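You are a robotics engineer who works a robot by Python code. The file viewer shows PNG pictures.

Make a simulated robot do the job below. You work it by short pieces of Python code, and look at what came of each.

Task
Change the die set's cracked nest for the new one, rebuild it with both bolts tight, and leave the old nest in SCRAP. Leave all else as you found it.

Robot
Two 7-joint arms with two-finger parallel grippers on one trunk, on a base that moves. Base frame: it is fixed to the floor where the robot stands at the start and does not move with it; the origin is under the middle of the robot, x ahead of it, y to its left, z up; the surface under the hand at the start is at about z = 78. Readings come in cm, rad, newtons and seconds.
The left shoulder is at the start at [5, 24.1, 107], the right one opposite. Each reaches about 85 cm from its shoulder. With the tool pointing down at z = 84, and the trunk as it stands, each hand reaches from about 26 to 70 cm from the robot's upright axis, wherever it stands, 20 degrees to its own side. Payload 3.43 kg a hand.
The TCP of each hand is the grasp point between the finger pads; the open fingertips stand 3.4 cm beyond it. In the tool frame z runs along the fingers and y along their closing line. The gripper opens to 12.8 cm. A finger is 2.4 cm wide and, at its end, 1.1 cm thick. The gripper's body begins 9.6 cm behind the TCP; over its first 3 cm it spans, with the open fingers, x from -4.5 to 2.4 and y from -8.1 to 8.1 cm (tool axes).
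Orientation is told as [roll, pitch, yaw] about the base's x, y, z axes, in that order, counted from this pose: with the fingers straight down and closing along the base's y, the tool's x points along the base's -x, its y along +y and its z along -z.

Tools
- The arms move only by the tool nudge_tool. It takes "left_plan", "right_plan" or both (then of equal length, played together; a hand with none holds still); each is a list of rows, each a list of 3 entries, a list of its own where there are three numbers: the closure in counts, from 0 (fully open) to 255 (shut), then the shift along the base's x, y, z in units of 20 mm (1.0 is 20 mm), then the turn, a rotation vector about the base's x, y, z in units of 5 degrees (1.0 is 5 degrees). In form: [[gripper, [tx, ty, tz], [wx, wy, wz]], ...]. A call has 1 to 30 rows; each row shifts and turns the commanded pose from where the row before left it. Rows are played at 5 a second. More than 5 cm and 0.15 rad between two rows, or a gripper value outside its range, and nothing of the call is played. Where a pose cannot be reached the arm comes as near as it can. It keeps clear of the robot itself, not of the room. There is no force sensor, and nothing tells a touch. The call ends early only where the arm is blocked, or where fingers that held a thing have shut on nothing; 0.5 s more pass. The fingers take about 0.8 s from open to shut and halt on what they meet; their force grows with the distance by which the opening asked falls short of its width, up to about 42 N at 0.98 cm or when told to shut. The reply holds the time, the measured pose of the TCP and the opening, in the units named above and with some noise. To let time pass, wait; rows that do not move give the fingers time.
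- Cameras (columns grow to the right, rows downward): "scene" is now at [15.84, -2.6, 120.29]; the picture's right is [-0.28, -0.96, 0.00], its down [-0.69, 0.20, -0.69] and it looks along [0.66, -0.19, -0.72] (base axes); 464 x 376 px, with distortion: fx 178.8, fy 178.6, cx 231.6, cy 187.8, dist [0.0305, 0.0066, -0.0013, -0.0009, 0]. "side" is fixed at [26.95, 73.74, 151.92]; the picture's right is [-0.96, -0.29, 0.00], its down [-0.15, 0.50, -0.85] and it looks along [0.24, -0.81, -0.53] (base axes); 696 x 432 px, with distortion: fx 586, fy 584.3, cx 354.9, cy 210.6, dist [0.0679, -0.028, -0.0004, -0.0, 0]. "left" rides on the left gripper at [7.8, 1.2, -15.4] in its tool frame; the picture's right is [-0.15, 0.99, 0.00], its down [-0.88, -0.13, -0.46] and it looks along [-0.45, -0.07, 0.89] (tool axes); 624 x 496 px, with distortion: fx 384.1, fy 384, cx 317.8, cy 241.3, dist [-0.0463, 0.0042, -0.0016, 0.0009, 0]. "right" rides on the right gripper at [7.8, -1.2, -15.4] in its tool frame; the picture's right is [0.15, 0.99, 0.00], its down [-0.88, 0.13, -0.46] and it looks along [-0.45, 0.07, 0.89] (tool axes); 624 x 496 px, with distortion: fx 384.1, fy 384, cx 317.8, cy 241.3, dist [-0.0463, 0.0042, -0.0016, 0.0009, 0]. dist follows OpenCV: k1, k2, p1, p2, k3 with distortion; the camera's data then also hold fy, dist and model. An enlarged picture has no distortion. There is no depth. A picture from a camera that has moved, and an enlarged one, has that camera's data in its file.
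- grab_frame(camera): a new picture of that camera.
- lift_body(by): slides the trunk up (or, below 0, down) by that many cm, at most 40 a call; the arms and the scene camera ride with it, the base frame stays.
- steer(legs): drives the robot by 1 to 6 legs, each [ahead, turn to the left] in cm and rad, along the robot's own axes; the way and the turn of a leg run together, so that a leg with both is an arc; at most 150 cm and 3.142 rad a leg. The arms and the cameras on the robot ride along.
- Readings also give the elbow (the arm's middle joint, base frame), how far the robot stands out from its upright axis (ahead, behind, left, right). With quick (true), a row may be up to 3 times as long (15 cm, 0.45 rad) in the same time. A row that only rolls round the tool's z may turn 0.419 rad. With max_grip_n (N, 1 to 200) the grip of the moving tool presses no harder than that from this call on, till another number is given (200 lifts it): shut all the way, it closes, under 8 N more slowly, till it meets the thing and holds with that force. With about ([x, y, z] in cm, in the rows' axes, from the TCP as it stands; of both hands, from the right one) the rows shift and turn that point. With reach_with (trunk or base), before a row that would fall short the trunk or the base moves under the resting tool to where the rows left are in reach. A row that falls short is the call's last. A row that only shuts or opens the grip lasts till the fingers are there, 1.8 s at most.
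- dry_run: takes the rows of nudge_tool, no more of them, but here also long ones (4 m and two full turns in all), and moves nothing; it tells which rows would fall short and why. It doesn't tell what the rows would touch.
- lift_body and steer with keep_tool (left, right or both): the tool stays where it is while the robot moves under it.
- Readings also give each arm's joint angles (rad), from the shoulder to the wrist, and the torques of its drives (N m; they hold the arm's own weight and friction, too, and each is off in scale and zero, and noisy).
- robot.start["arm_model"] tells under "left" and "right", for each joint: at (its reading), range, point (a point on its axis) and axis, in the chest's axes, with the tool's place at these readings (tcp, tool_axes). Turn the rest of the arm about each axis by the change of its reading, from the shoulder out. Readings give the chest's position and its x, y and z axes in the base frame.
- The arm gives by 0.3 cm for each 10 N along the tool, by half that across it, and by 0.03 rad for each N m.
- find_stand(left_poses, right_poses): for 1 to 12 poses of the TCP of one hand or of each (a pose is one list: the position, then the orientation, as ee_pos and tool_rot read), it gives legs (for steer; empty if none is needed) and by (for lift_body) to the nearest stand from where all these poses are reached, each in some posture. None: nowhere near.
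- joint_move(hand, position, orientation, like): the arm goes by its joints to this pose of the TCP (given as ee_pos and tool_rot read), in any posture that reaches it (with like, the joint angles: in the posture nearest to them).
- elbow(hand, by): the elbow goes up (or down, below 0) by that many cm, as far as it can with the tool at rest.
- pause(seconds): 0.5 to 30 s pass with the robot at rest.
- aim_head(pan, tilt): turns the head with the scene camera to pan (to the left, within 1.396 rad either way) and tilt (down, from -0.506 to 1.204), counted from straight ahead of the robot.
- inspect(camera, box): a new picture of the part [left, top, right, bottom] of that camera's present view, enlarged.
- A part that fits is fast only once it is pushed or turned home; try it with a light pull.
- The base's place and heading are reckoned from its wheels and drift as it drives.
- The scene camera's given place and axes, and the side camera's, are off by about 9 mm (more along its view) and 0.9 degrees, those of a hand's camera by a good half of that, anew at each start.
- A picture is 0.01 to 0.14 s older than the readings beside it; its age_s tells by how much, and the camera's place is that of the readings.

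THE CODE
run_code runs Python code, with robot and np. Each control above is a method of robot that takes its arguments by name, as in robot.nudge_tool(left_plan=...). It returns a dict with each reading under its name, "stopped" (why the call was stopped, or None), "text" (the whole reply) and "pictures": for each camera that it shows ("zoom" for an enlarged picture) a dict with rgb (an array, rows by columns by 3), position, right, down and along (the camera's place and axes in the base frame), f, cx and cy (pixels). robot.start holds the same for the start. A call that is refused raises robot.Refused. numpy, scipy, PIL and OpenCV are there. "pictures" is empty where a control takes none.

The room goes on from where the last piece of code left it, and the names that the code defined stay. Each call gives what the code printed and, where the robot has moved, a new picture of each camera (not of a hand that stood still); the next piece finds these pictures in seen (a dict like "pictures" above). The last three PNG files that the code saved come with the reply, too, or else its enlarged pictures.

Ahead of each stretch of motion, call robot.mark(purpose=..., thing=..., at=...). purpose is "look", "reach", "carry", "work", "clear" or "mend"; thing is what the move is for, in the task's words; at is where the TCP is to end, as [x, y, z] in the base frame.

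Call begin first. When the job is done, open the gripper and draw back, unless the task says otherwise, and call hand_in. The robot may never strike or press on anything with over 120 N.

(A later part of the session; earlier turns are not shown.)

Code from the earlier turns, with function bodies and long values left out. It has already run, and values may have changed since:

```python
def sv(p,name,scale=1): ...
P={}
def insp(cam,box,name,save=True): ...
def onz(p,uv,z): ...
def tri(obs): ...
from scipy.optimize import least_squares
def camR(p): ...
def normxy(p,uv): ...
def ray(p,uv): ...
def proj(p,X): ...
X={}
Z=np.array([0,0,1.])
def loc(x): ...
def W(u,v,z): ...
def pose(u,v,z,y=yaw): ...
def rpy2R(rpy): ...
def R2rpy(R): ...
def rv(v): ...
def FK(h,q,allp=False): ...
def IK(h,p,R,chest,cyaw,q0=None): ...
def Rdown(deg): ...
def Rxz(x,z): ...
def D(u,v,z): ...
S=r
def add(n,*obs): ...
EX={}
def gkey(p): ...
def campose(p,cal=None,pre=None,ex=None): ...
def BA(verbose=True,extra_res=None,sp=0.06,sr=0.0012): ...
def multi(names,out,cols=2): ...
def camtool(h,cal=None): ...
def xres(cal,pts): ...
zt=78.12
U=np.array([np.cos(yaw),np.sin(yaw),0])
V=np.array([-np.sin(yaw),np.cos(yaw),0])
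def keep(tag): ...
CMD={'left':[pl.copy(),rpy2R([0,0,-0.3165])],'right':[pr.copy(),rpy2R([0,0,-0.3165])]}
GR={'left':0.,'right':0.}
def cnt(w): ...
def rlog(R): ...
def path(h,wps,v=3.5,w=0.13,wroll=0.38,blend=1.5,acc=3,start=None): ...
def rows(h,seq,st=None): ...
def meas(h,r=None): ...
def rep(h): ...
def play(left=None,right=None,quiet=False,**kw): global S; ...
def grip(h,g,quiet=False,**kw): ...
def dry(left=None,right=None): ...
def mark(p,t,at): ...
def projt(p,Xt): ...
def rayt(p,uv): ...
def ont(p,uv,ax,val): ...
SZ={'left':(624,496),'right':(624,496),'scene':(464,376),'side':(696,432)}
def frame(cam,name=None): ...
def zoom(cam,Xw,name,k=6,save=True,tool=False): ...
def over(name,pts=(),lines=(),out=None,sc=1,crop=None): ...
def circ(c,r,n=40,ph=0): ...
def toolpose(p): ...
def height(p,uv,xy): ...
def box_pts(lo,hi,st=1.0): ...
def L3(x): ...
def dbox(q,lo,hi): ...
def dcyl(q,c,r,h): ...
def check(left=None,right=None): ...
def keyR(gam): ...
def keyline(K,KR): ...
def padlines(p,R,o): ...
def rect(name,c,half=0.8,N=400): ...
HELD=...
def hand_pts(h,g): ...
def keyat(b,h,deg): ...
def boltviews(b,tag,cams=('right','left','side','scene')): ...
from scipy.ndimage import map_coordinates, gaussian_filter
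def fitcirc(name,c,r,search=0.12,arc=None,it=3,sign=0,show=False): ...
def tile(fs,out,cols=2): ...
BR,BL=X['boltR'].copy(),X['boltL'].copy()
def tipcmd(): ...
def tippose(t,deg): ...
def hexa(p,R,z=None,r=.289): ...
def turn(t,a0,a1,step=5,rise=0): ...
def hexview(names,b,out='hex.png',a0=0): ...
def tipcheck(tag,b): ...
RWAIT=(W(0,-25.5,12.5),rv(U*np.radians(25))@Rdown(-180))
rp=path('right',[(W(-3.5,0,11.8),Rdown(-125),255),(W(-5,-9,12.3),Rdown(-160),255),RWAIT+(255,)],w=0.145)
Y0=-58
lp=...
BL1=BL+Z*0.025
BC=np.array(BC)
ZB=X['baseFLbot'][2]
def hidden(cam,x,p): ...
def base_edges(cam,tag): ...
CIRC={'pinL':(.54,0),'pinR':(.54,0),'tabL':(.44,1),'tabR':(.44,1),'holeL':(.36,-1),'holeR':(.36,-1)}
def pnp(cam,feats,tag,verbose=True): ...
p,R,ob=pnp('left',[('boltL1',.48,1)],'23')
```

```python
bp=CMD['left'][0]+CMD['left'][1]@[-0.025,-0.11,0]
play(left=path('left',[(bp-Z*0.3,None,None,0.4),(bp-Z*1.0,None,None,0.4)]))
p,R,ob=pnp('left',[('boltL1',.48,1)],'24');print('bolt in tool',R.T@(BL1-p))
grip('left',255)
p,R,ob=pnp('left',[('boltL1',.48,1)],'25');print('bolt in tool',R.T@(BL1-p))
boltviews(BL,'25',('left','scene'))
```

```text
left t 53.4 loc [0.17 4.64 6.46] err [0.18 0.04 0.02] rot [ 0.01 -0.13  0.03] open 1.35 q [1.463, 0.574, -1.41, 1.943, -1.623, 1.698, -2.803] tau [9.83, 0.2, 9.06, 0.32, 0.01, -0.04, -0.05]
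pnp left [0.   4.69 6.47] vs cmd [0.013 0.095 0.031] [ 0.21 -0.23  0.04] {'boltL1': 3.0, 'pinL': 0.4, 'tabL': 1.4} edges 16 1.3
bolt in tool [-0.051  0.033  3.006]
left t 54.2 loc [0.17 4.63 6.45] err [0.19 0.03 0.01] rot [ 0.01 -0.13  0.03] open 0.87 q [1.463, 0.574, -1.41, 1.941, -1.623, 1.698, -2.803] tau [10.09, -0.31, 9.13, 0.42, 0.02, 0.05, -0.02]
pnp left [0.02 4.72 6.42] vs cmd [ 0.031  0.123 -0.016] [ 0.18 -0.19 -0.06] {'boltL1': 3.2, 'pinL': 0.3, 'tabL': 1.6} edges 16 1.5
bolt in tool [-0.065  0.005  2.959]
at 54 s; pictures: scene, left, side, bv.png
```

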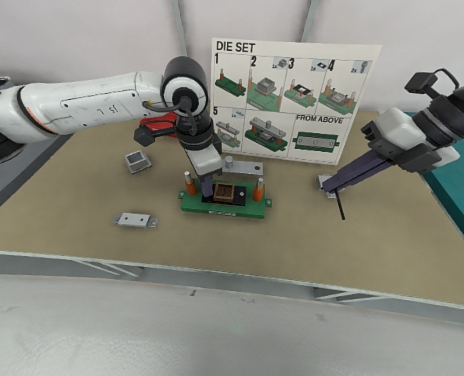

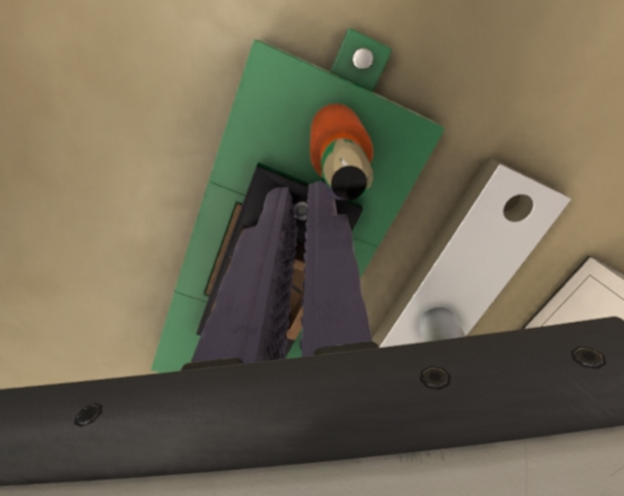

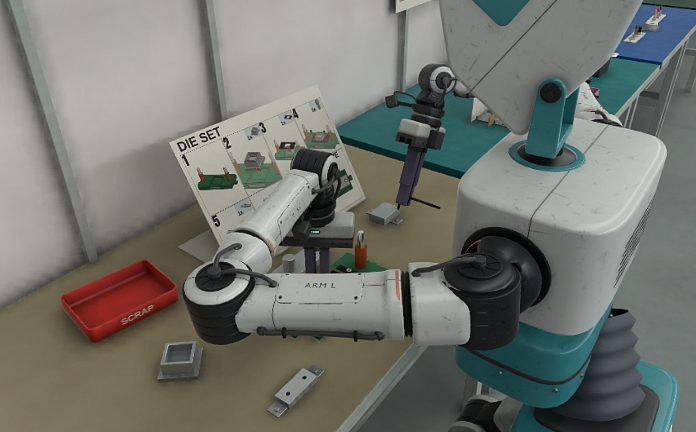

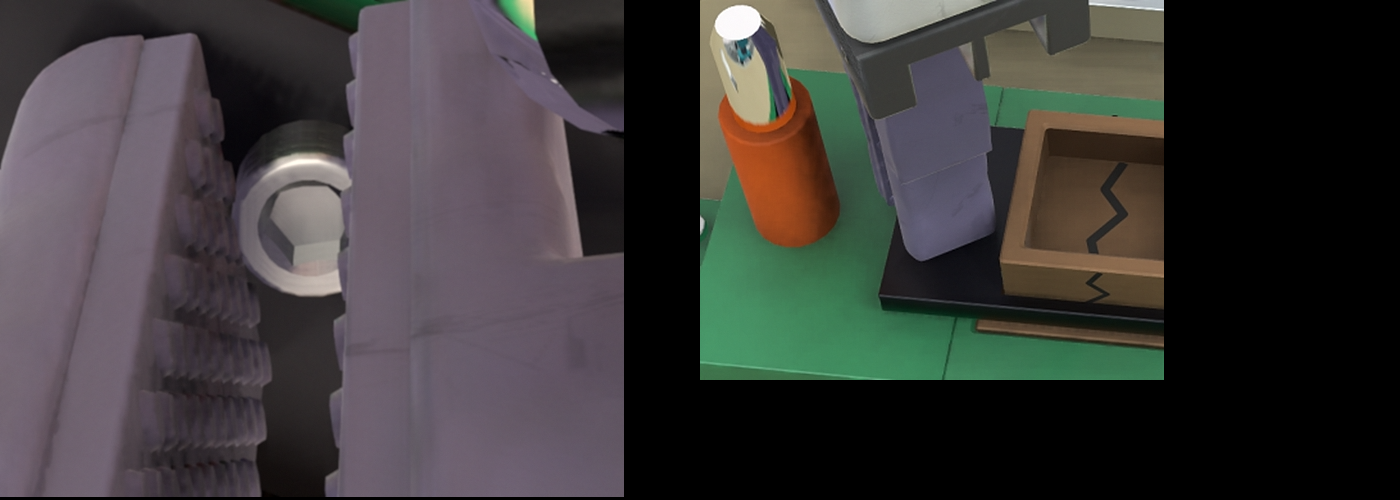

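```python
def roll(h,a0,a1,g=None,step=23.5):
    n=int(np.ceil(abs(a1-a0)/step))+1;w=np.ones(n);w[0]=w[-1]=0.5;c=np.cumsum(w)/w.sum()
    return [(CMD[h][0].copy(),Rdown(a0+(a1-a0)*f),GR[h] if g is None else g) for f in c]
Y1=264
sq=roll('left',Y0,Y1);check(sq);dry(sq)
mark('work','left bolt',CMD['left'][0])
play(sq)
p,R,ob=pnp('left',[],'26');print('bolt in tool',R.T@(BL1-p))
boltviews(BL,'26',('left','scene','right','side'))
```

```text
clear 15 {'lf-base': (0.99, 14), 'lf-pins': (0.8, 11), 'lf-nest': (0.49, 0), 'hands': (14.78, 7)}
15 rows: every row is in reach
left t 57.6 loc [0.08 4.63 6.52] err [0.09 0.03 0.08] rot [ 0.1  -0.18 -0.13] open 0.87 q [1.379, 0.557, -1.309, 1.939, -1.672, 1.777, 2.808] tau [9.7, -0.62, 9.06, 0.71, 0.02, 0.04, -0.02]
pnp left [0.13 4.72 6.46] vs cmd [0.142 0.123 0.024] [ 0.48 -0.38 -0.14] {'pinL': 0.3, 'tabL': 2.8} edges 16 1.6
bolt in tool [-0.077 -0.074  2.999]
at 58 s; pictures: scene, left, side, bv.png
```

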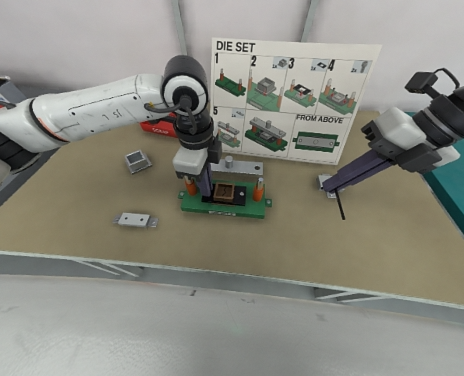

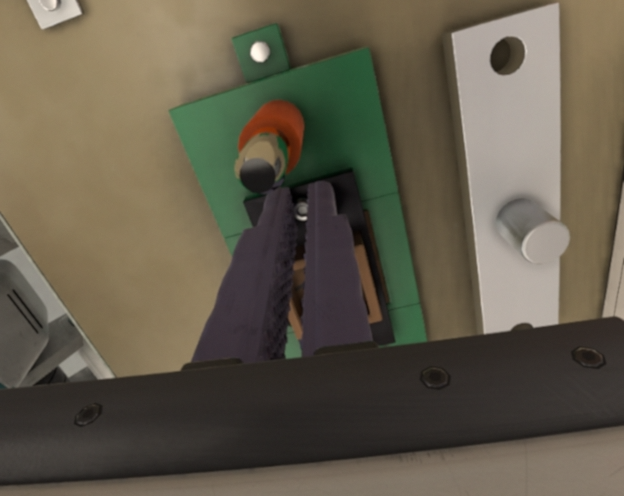

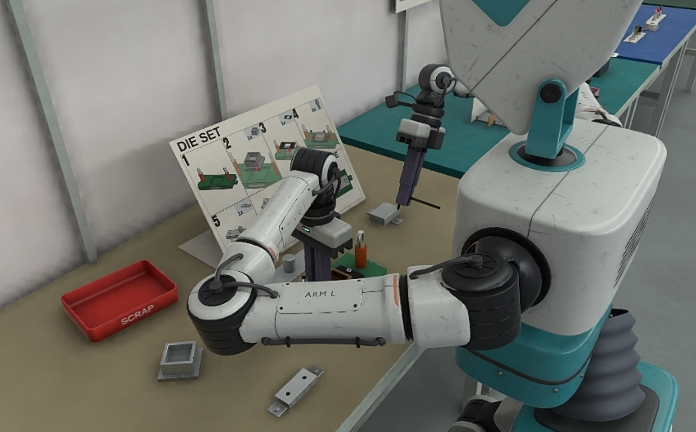

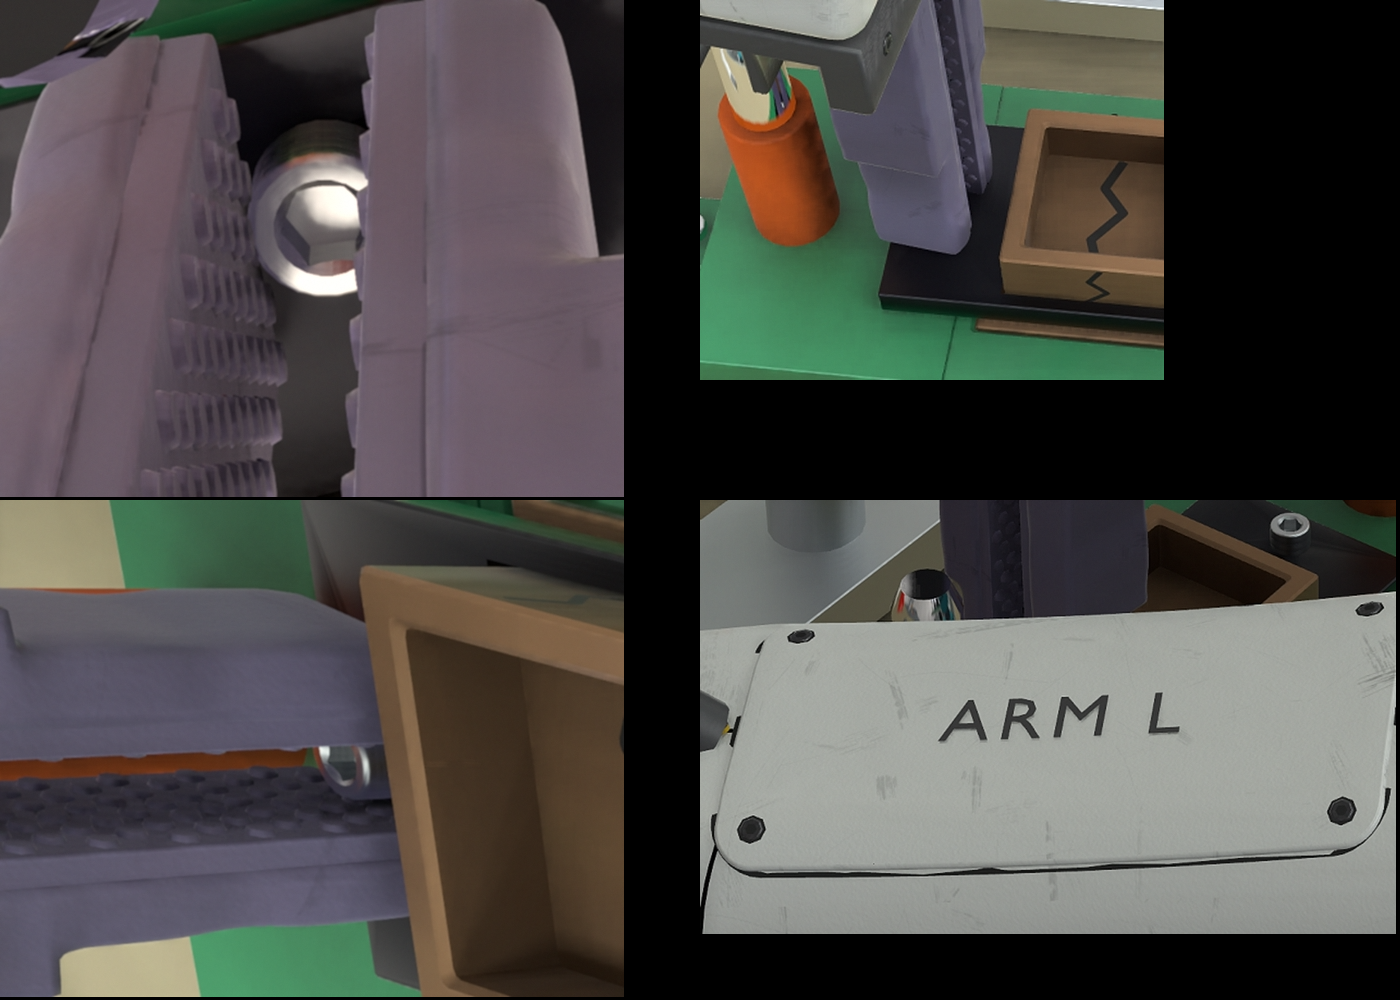

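```python
def fixbox(cam,x,k=8):
    p=frame(cam);u,v=proj(p,x);w_,h_=SZ[cam][0]/k,SZ[cam][1]/k
    u=np.clip(u,w_/2,SZ[cam][0]-w_/2);v=np.clip(v,h_/2,SZ[cam][1]-h_/2);return [round(a) for a in(u-w_/2,v-h_/2,u+w_/2,v+h_/2)]
BOXRL=fixbox('right',BL+Z*.5);BOXLT=[262,178,340,240]
insp('right',BOXRL,'r26',False);insp('left',BOXLT,'l26',False)
b0=CMD['left'][0].copy()
play([(b0+Z*0.18,Rdown(Y1),255),(b0+Z*0.35,Rdown(Y1),255)])
p,R,ob=pnp('left',[],'27')
insp('right',BOXRL,'r27',False);insp('left',BOXLT,'l27',False);multi(['r26','l26','r27','l27'],'a.png')
zoom('scene',onz('v1_scene',(357,65),zt+22),'sheetbolt',10);
```

```text
left t 58.1 loc [0.09 4.62 6.52] err [ 0.1   0.03 -0.27] rot [ 0.11 -0.07 -0.3 ] open 0.87 q [1.379, 0.555, -1.309, 1.937, -1.669, 1.778, 2.805] tau [12.97, -0.16, 12.64, 0.31, -0.27, 0.2, -0.03]
pnp left [0.06 4.72 6.46] vs cmd [ 0.072  0.119 -0.329] [ 0.47 -0.1  -0.2 ] {'pinL': 0.3, 'tabL': 0.8} edges 16 0.6
at 58 s; pictures: scene, side, a.png, sheetbolt.png
```

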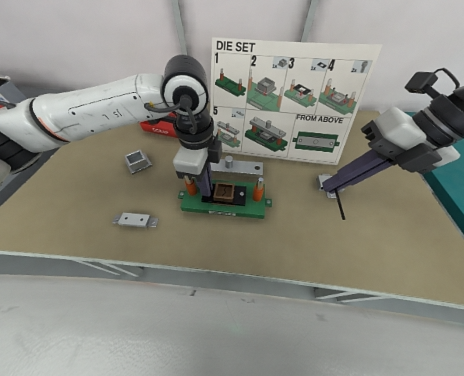

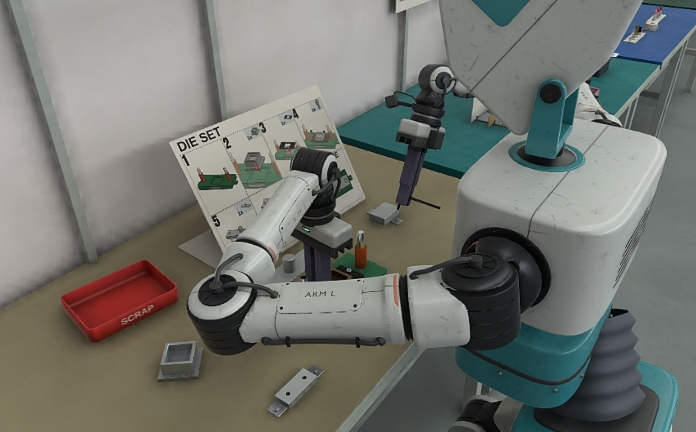

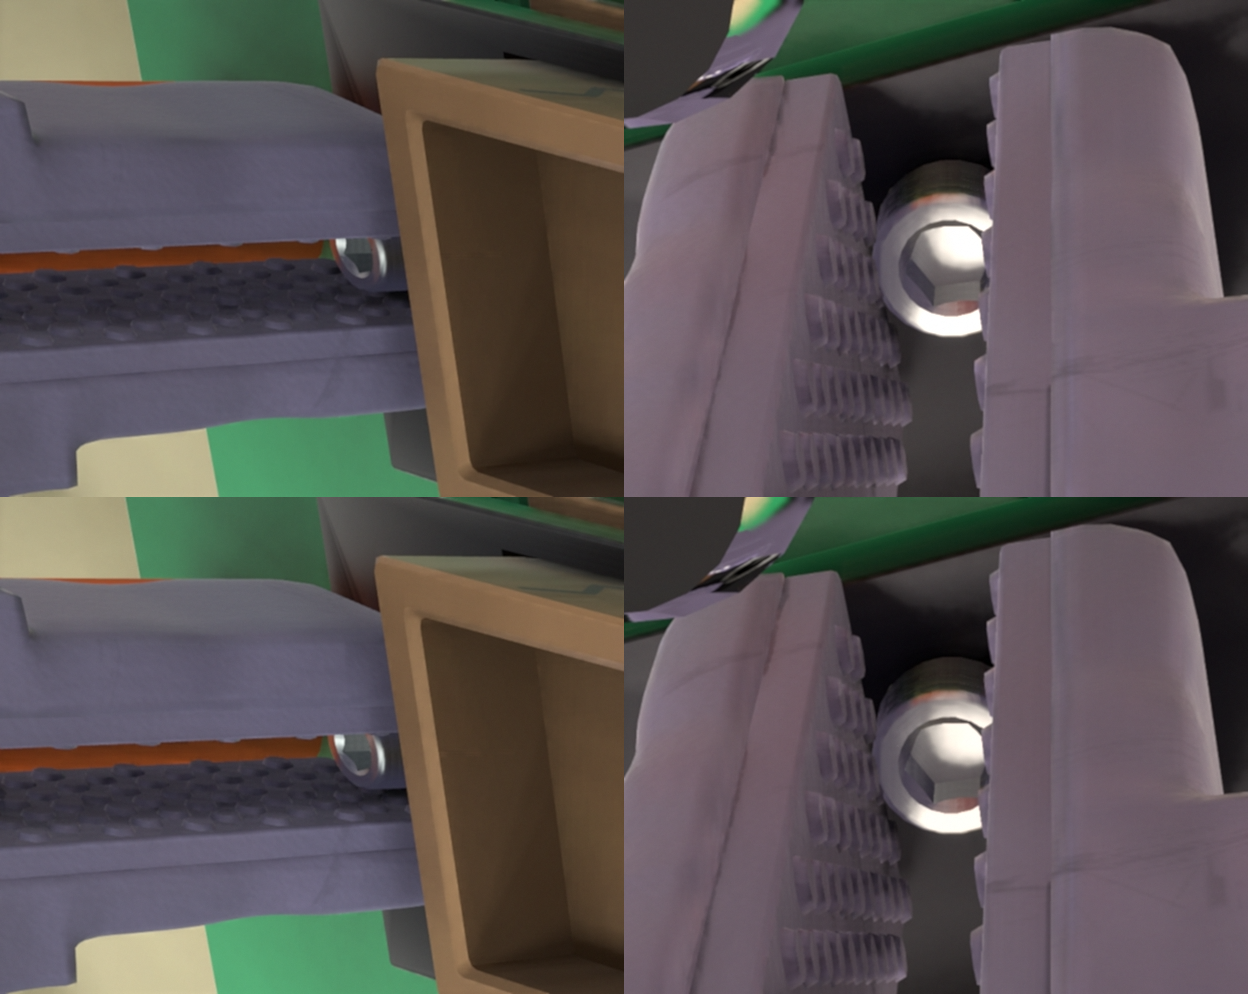

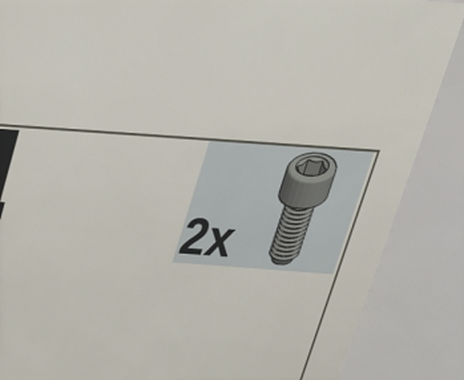

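```python
def back(pos,a1,a0,op=1.27):
    h='left';sq=[(pos.copy(),Rdown(a1),GR[h]),(pos.copy(),Rdown(a1),cnt(op))]
    sq+=[(pos.copy(),R_,cnt(op)) for _,R_,_ in roll(h,a1,a0)]
    return play(sq)
def stroke(pos,a0,a1,dz):
    h='left';sq=[(CMD[h][0].copy(),Rdown(a0),255),(pos+Z*dz,Rdown(a0),255)]
    sq+=[(pos+Z*dz,R_,255) for _,R_,_ in roll(h,a0,a1)]
    return play(sq)
Y0=-64;Y1n=270
back(b0+Z*0.03,Y1,Y0)
insp('right',BOXRL,'r28',False);insp('left',BOXLT,'l28',False);p,R,ob=pnp('left',[],'28')
Y1=Y1n
stroke(b0+Z*0.03,Y0,Y1,0.33)
insp('right',BOXRL,'r29',False);insp('left',BOXLT,'l29',False);p,R,ob=pnp('left',[],'29');multi(['r28','l28','r29','l29'],'a.png')
```

```text
left t 62.1 loc [0.12 4.66 6.48] err [0.14 0.06 0.01] rot [-0.13  0.13  0.01] open 1.25 q [1.459, 0.571, -1.405, 1.934, -1.618, 1.698, -2.911] tau [10.49, -0.6, 9.35, 0.41, 0.03, 0.07, 0.01]
pnp left [0.07 4.62 6.38] vs cmd [ 0.083  0.021 -0.085] [0.03 0.18 0.02] {'pinL': 0.4, 'tabL': 0.9} edges 16 0.5
left t 66.8 loc [0.18 4.66 6.61] err [ 0.2   0.07 -0.19] rot [-0.4   0.17  0.11] open 0.85 q [1.405, 0.564, -1.335, 1.937, -1.648, 1.751, 2.916] tau [11.88, 0.97, 11.86, 0.64, -0.27, 0.55, -0.02]
pnp left [0.08 4.6  6.49] vs cmd [ 0.09   0.001 -0.306] [0.27 0.19 0.31] {'pinL': 0.4, 'tabL': 0.9} edges 16 0.5
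at 67 s; pictures: scene, left, side, a.png
```

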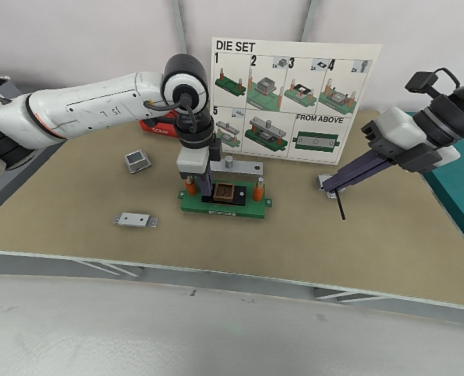

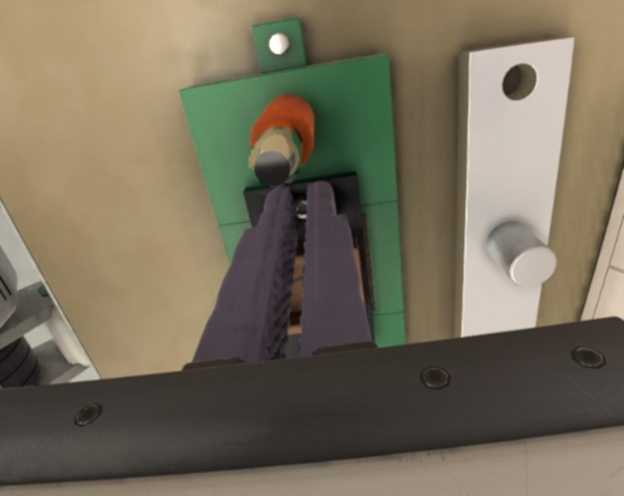

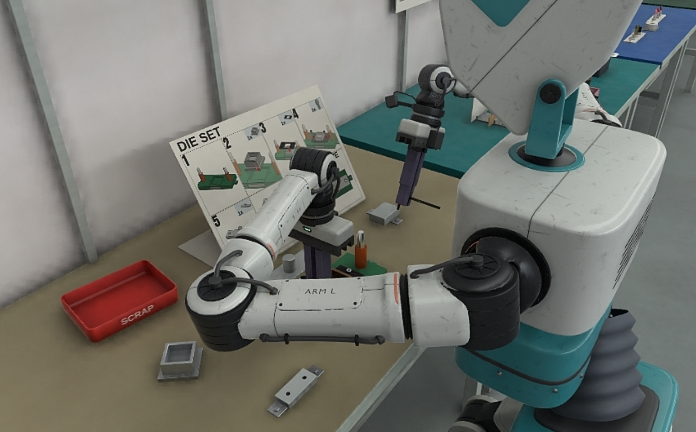

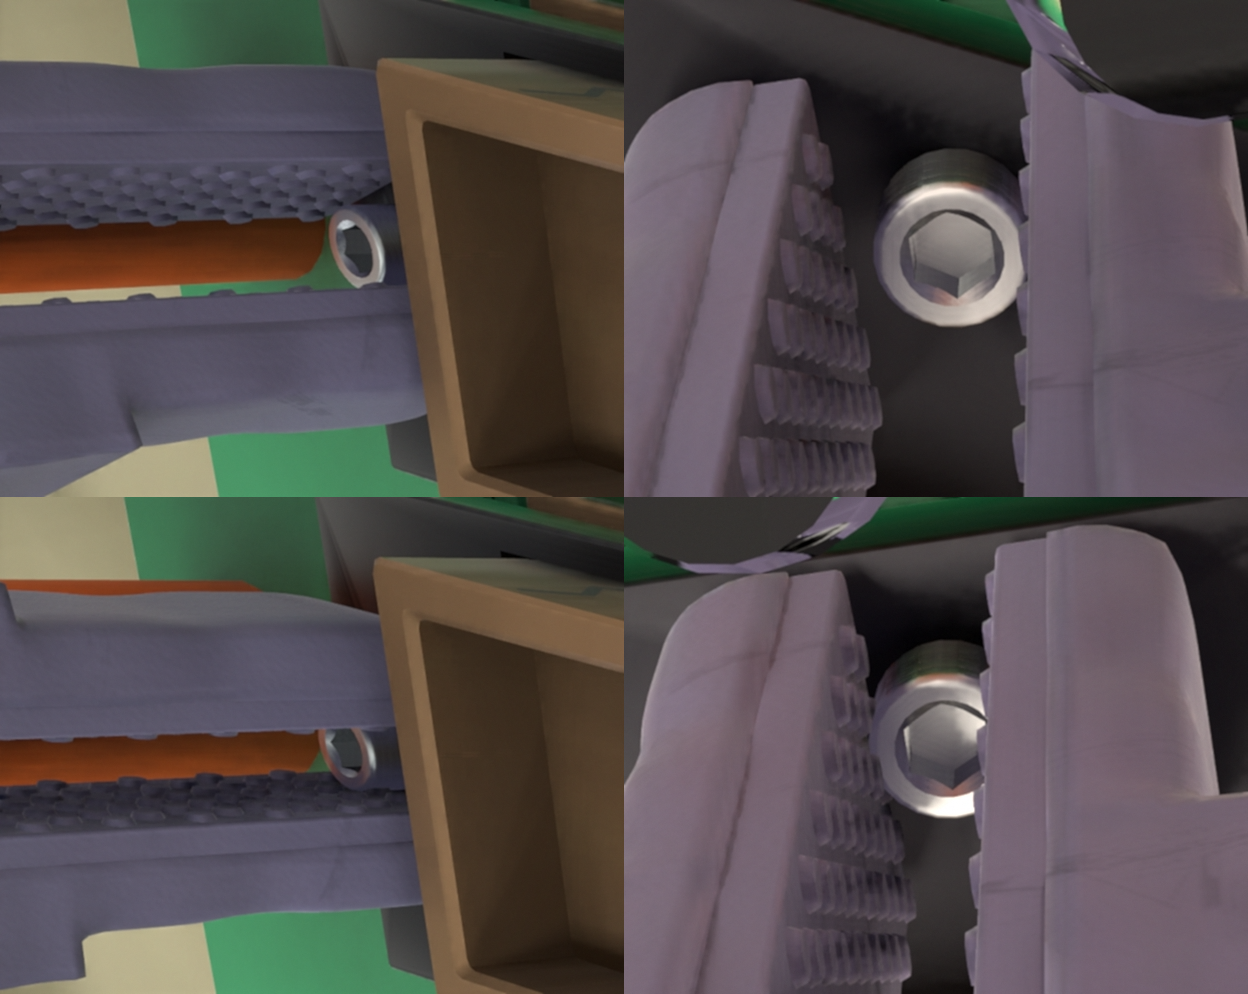

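```python
TURNED={'L':91+322+334,'R':97}
zb=0.03
for k in range(3):
    zb+=0.095
    back(b0+Z*zb,Y1,Y0)
    stroke(b0+Z*zb,Y0,Y1,0.33);TURNED['L']+=Y1-Y0
    insp('right',BOXRL,f'r3{k}',False);insp('left',BOXLT,f'l3{k}',False);p,R,ob=pnp('left',[],'30')
    if S['left_joint torques'][2]<10.3 or p[2]-CMD['left'][0][2]>-0.12: break
print(TURNED);multi([f'{c}3{j}' for j in range(k+1) for c in 'rl'][-4:],'a.png')
```

```text
left t 71.6 loc [0.28 4.7  6.53] err [ 0.29  0.1  -0.03] rot [-0.23 -0.31  0.01] open 1.19 q [1.471, 0.576, -1.415, 1.943, -1.618, 1.689, -2.908] tau [10.27, -0.37, 9.19, 0.5, 0.02, 0.01, -0.06]
left t 75.8 loc [0.02 4.76 6.73] err [ 0.04  0.16 -0.16] rot [-0.29 -0.17  0.11] open 0.88 q [1.415, 0.567, -1.342, 1.943, -1.644, 1.747, 2.92] tau [12.65, -0.34, 13.37, 0.43, -0.18, 0.15, 0.0]
pnp left [0.06 4.71 6.62] vs cmd [ 0.074  0.109 -0.275] [ 0.25 -0.21 -0.55] {'pinL': 0.3, 'tabL': 2.4} edges 24 1.2
left t 79.7 loc [0.26 4.66 6.7 ] err [0.27 0.06 0.04] rot [ 0.18  0.02 -0.27] open 1.26 q [1.485, 0.571, -1.426, 1.932, -1.604, 1.689, -2.916] tau [10.53, -0.68, 8.8, 0.28, 0.0, 0.08, 0.01]
left t 84.0 loc [0.17 4.64 6.85] err [ 0.18  0.04 -0.14] rot [-0.34 -0.06 -0.11] open 0.82 q [1.431, 0.567, -1.358, 1.939, -1.634, 1.735, 2.918] tau [11.97, -0.36, 12.04, 0.29, -0.07, 0.07, 0.02]
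pnp left [0.07 4.63 6.76] vs cmd [ 0.081  0.036 -0.226] [ 0.13 -0.11  0.05] {'pinL': 0.3, 'tabL': 0.7} edges 16 0.7
left t 88.2 loc [0.18 4.66 6.85] err [0.2  0.07 0.1 ] rot [-0.13  0.   -0.27] open 1.23 q [1.489, 0.574, -1.422, 1.936, -1.597, 1.689, -2.913] tau [10.12, 0.09, 9.3, 0.17, 0.02, -0.03, -0.04]
left t 93.3 loc [0.1  4.75 7.09] err [0.11 0.16 0.01] rot [-0.23  0.06 -0.23] open 0.82 q [1.461, 0.572, -1.382, 1.937, -1.607, 1.719, 2.915] tau [10.02, 0.18, 9.15, 0.62, -0.01, 0.0, -0.01]
pnp left [0.05 4.7  7.05] vs cmd [ 0.061  0.107 -0.027] [ 0.21  0.15 -0.16] {'pinL': 0.5, 'tabL': 2.8} edges 31 0.8
{'L': 1749, 'R': 97}
at 93 s; pictures: scene, left, side, a.png
```

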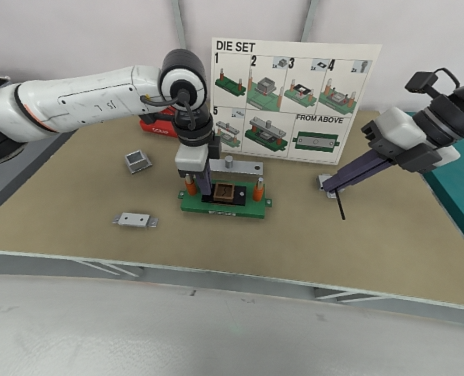

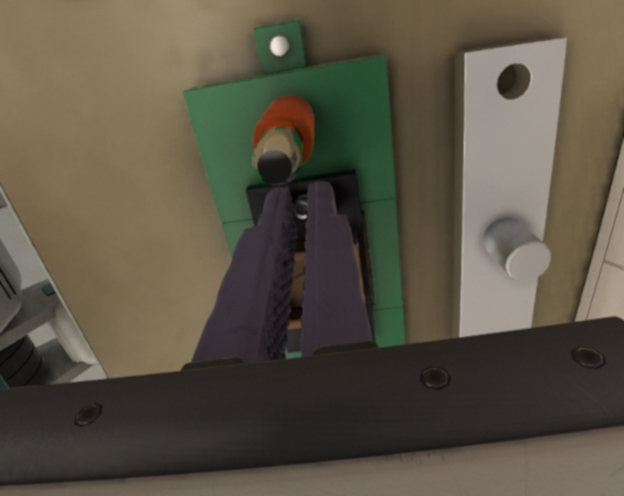

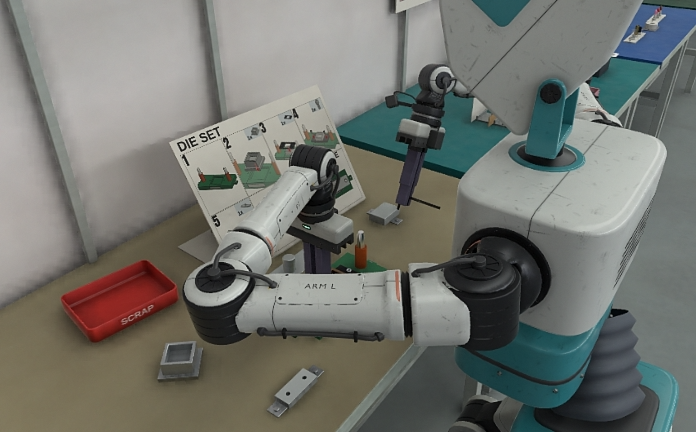

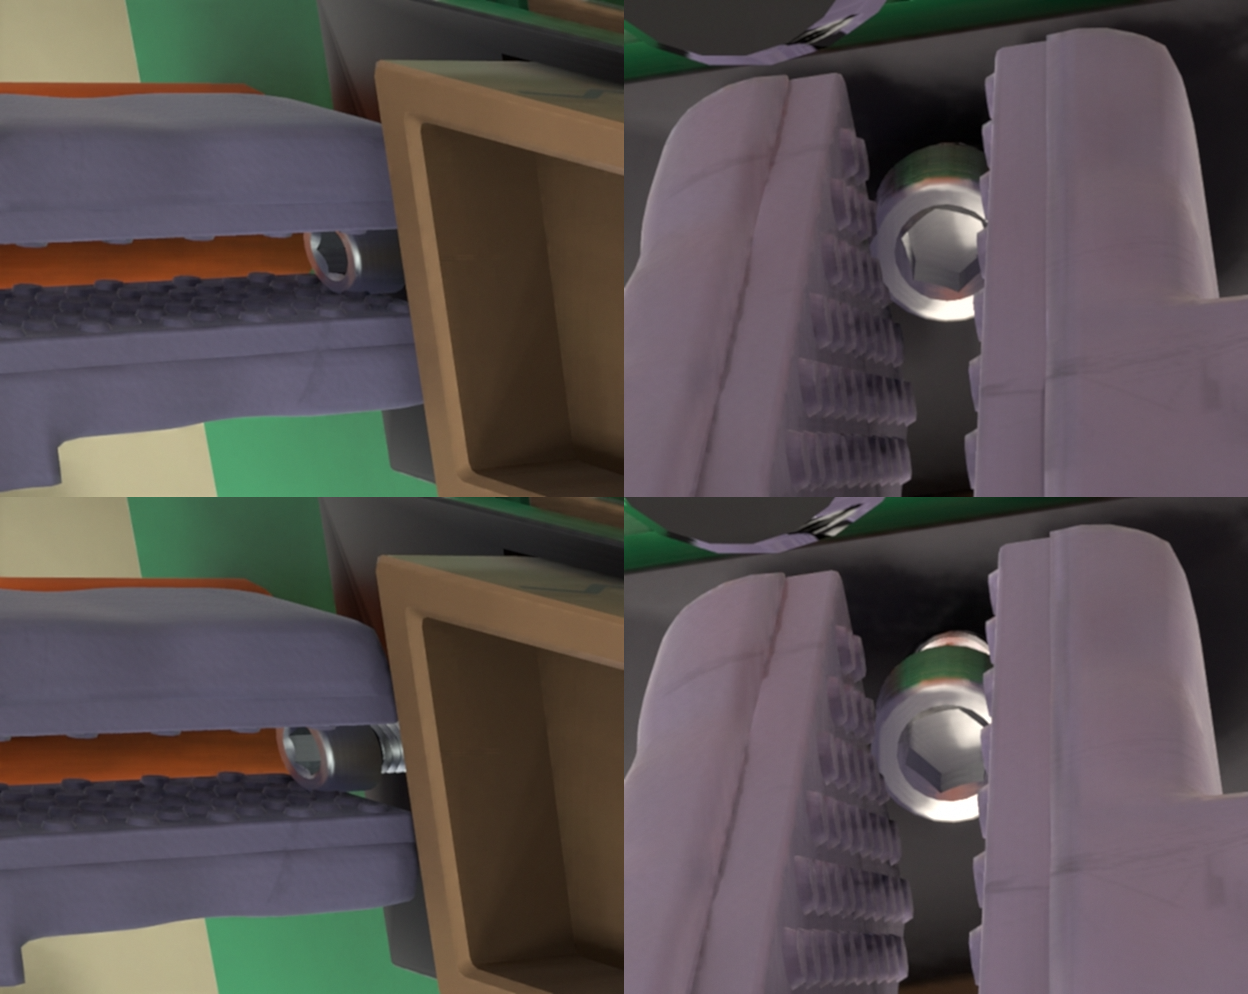

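```python
BLCMD=b0.copy()
mark('carry','left bolt',X['holeL']+Z*3.9)
play(path('left',[(CMD['left'][0]+Z*2.7,None,None,0.7)]))
p,R,ob=pnp('left',[],'33');pr_,Rr_,_=pnp('right',[],'33')
insp('left',BOXLT,'l33',False);zoom('right',p+R@[0,0,4],'r33',8,False);zoom('scene',p+R@[0,0,4],'s33',10,False);zoom('side',p+R@[0,0,4],'d33',8,False)
def boltlines(p,R,top,Ls=1.3,ax=(0,0,1)):
    ax=np.array(ax,float);c=lambda z:p+R@(np.array(top)+ax*z)
    return [circ(c(0),.48),circ(c(.6),.5),circ(c(.6+Ls),.27)]
top=ont('l33',(324,252),2,2.93);print(top)
for n in('l33','r33','s33','d33'): over(n,[],[proj(n,l) for l in boltlines(p,R,top)],out='o_'+n)
tile(['o_l33','o_r33','o_s33','o_d33'],'a.png');sv(P['r33'],'b.png');sv(P['l33'],'c.png')
```

```text
left t 94.8 loc [0.09 4.73 9.86] err [0.1  0.13 0.08] rot [-0.46  0.17 -0.17] open 0.82 q [1.506, 0.564, -1.346, 1.927, -1.552, 1.763, 2.92] tau [10.68, -0.62, 9.42, 0.07, 0.09, 0.08, 0.01]
pnp left [-0.    4.68  9.74] vs cmd [ 0.01   0.08  -0.046] [ 0.01  0.18 -0.15] {'pinL': 0.4, 'tabL': 1.3} edges 16 0.6
pnp right [ -0.18 -25.47  12.23] vs cmd [-0.18   0.034 -0.269] [-0.19 -0.33 -0.14] {'pinR': 0.4, 'tabL': 16.4, 'tabR': 2.2} edges 44 1.0
[ 0.063 -0.005  2.93 ]
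at 95 s; pictures: scene, left, side, a.png, b.png, c.png
```

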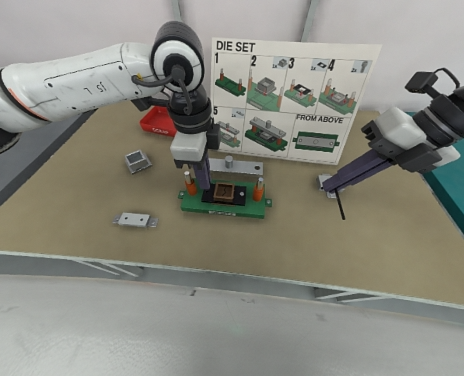

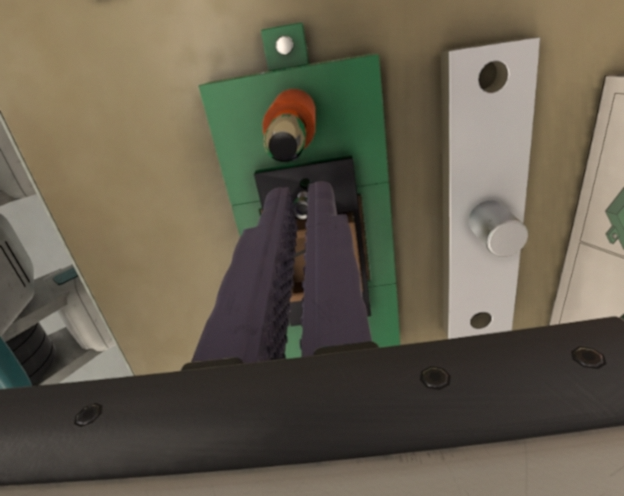

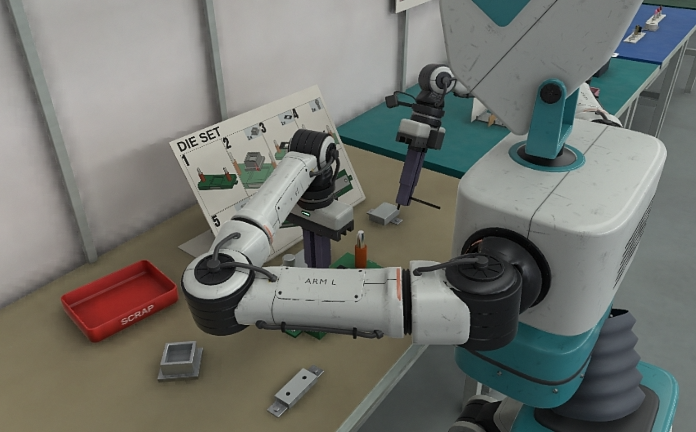

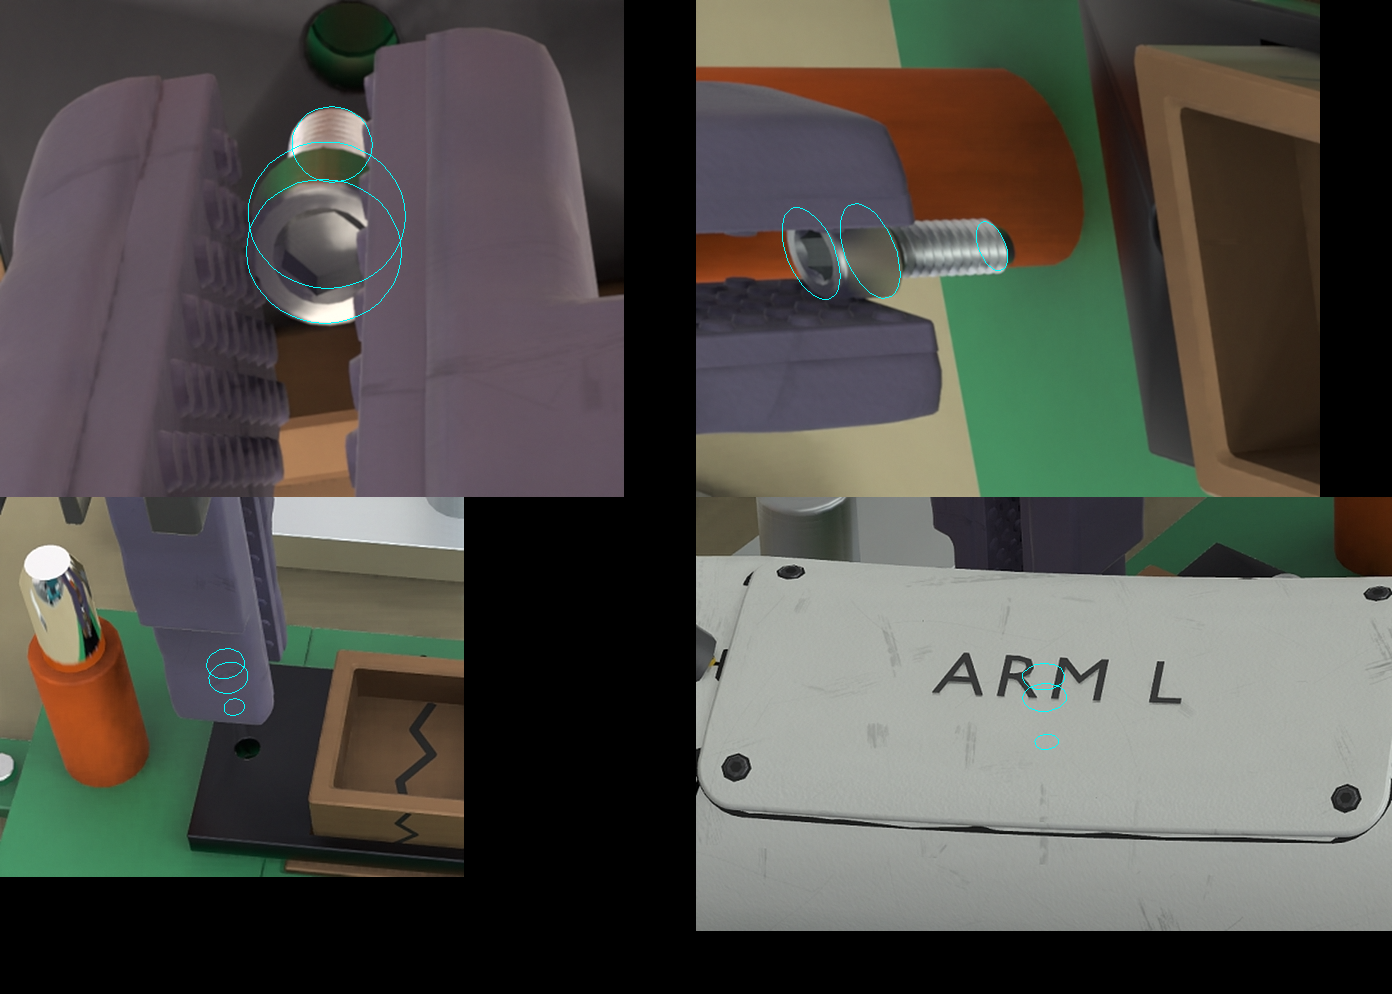

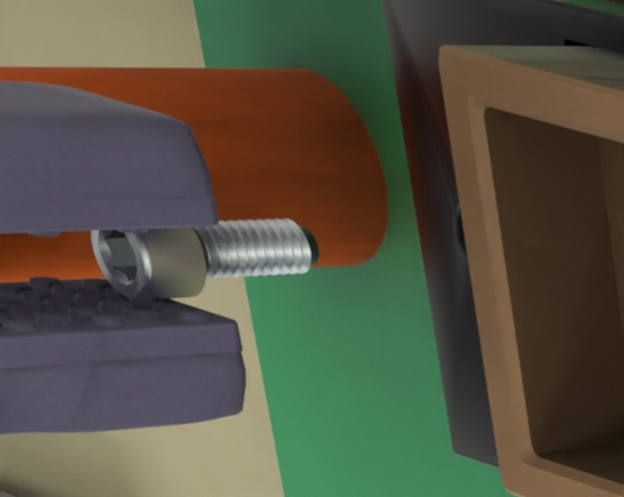

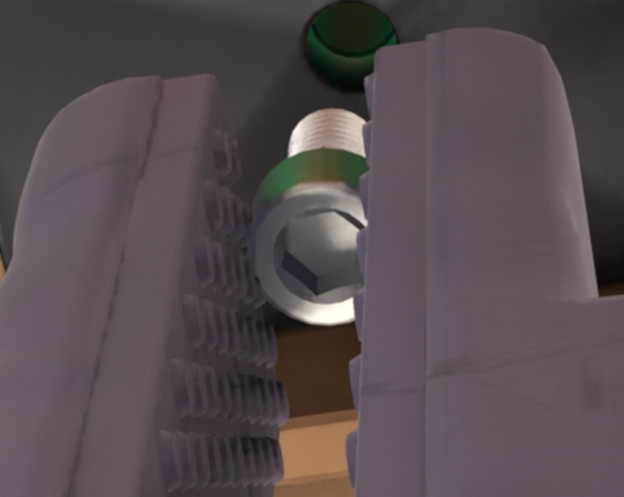

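```python
BT=np.array([0.03,0,4.97]);HELD['left']=box_pts([-.3,-.3,3.4],[.3,.3,5],.4)
OFFL=D(0.06,0.08,0)
R_=Rdown(125);hp_=X['holeL']+Z*0.4-R_@BT-OFFL
sq=path('left',[(W(-4,5.5,10.8),Rdown(245),None,2),(W(-7.5,13,10.5),Rdown(195),None),(hp_+Z*1.6,R_,None),(hp_,None,None,0.7)],w=0.145);check(sq);dry(sq)
play(sq)
CIRC.update({'hscrewL':(.44,0),'hscrewR':(.44,0)})
p,R,ob=pnp('left',[],'34');print('hole-tip',R.T@(X['holeL']-p)-BT)
def hviews(x,tag):
    insp('left',BOXLT,'l'+tag,False);zoom('scene',x+Z*.5,'s'+tag,10,False);zoom('side',x+Z*.5,'d'+tag,8,False);zoom('right',x+Z*.5,'r'+tag,8,False)
    for c in 'lrsd': sv(P[c+tag],'o_'+c+'.png')
    tile(['o_l','o_r','o_s','o_d'],'hv.png')
    import os
    for c in 'lrsd': os.remove('o_'+c+'.png')
hviews(X['holeL'],'34')
```

```text
clear 22 {'lf-base': (2.84, 0), 'lf-pins': (1.6, 1), 'lf-nest': (1.96, 0), 'hands': (20.43, 3), 'lf-table': (1.4, 21)}
22 rows: every row is in reach
left t 99.5 loc [-8.79 24.05  6.5 ] err [0.15 0.19 0.1 ] rot [-0.07  0.09  0.15] open 0.82 q [1.33, 1.349, -1.269, 2.349, -1.559, 1.656, 0.028] tau [5.26, 1.72, 7.6, 0.45, 0.01, -0.09, 0.0]
pnp left [-8.84 23.89  6.59] vs cmd [0.1   0.031 0.195] [-0.14  0.02  0.21] {'holeR': 1.5, 'hscrewR': 1.7} edges 0 None
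hole-tip [-0.073 -0.005  0.595]
at 100 s; pictures: scene, left, side, hv.png
```

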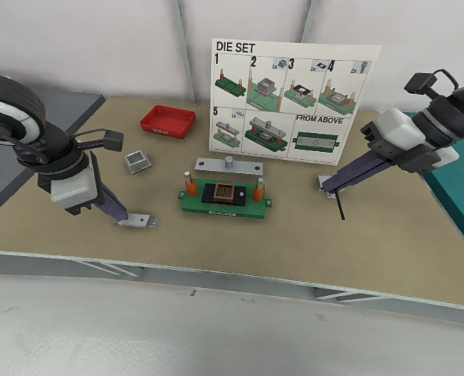

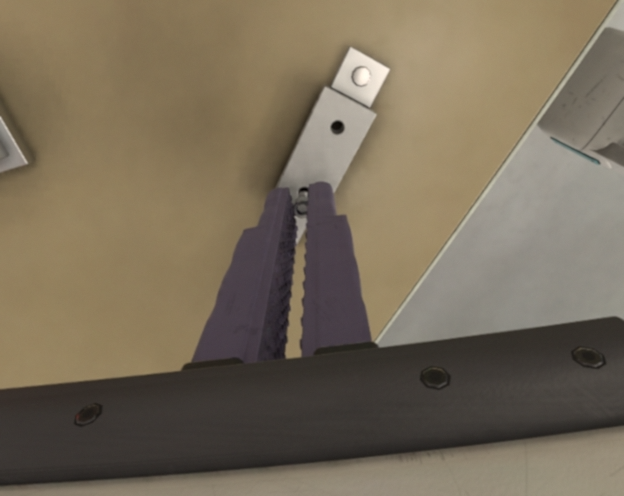

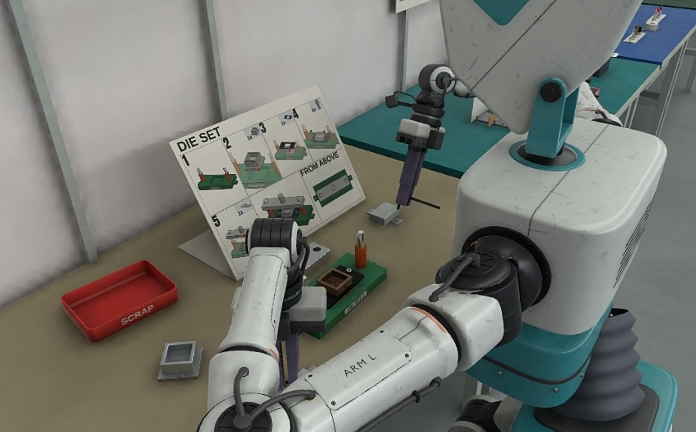

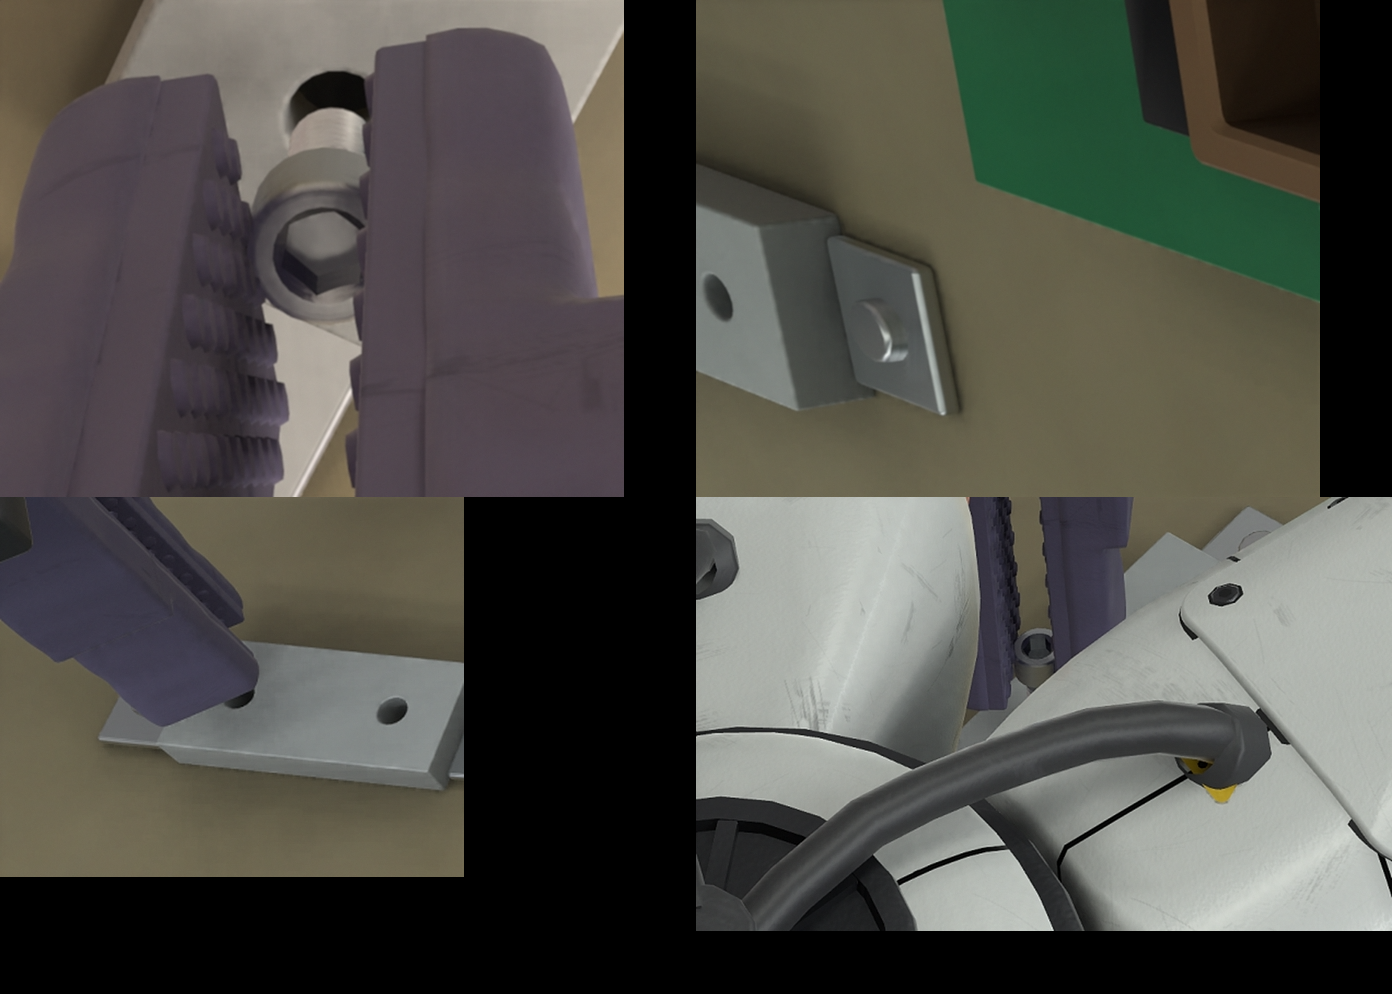

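```python
d=ont('l34',(335,114),2,5.5)-BT;print(d)
q=CMD['left'][0]+CMD['left'][1]@[d[0],d[1],0]
play(path('left',[(q-Z*0.2,None,None,0.3),(q-Z*1.33,None,None,0.35)]))
p,R,ob=pnp('left',[],'35');print('hole-tip',R.T@(X['holeL']-p)-BT);hviews(X['holeL'],'35')
```

```text
[ 0.011 -0.006  0.53 ]
left t 100.9 loc [-8.86 23.92  5.04] err [ 0.07  0.06 -0.03] rot [-0.07  0.09  0.26] open 0.82 q [1.297, 1.349, -1.288, 2.351, -1.602, 1.623, 0.03] tau [5.32, 1.16, 7.51, 0.4, 0.01, -0.09, -0.01]
pnp left [-8.87 23.82  5.2 ] vs cmd [ 0.057 -0.031  0.129] [-0.09  0.06  0.19] {'holeR': 1.7, 'hscrewR': 1.7} edges 0 None
hole-tip [-0.102 -0.068 -0.801]
at 101 s; pictures: scene, left, side, hv.png
```

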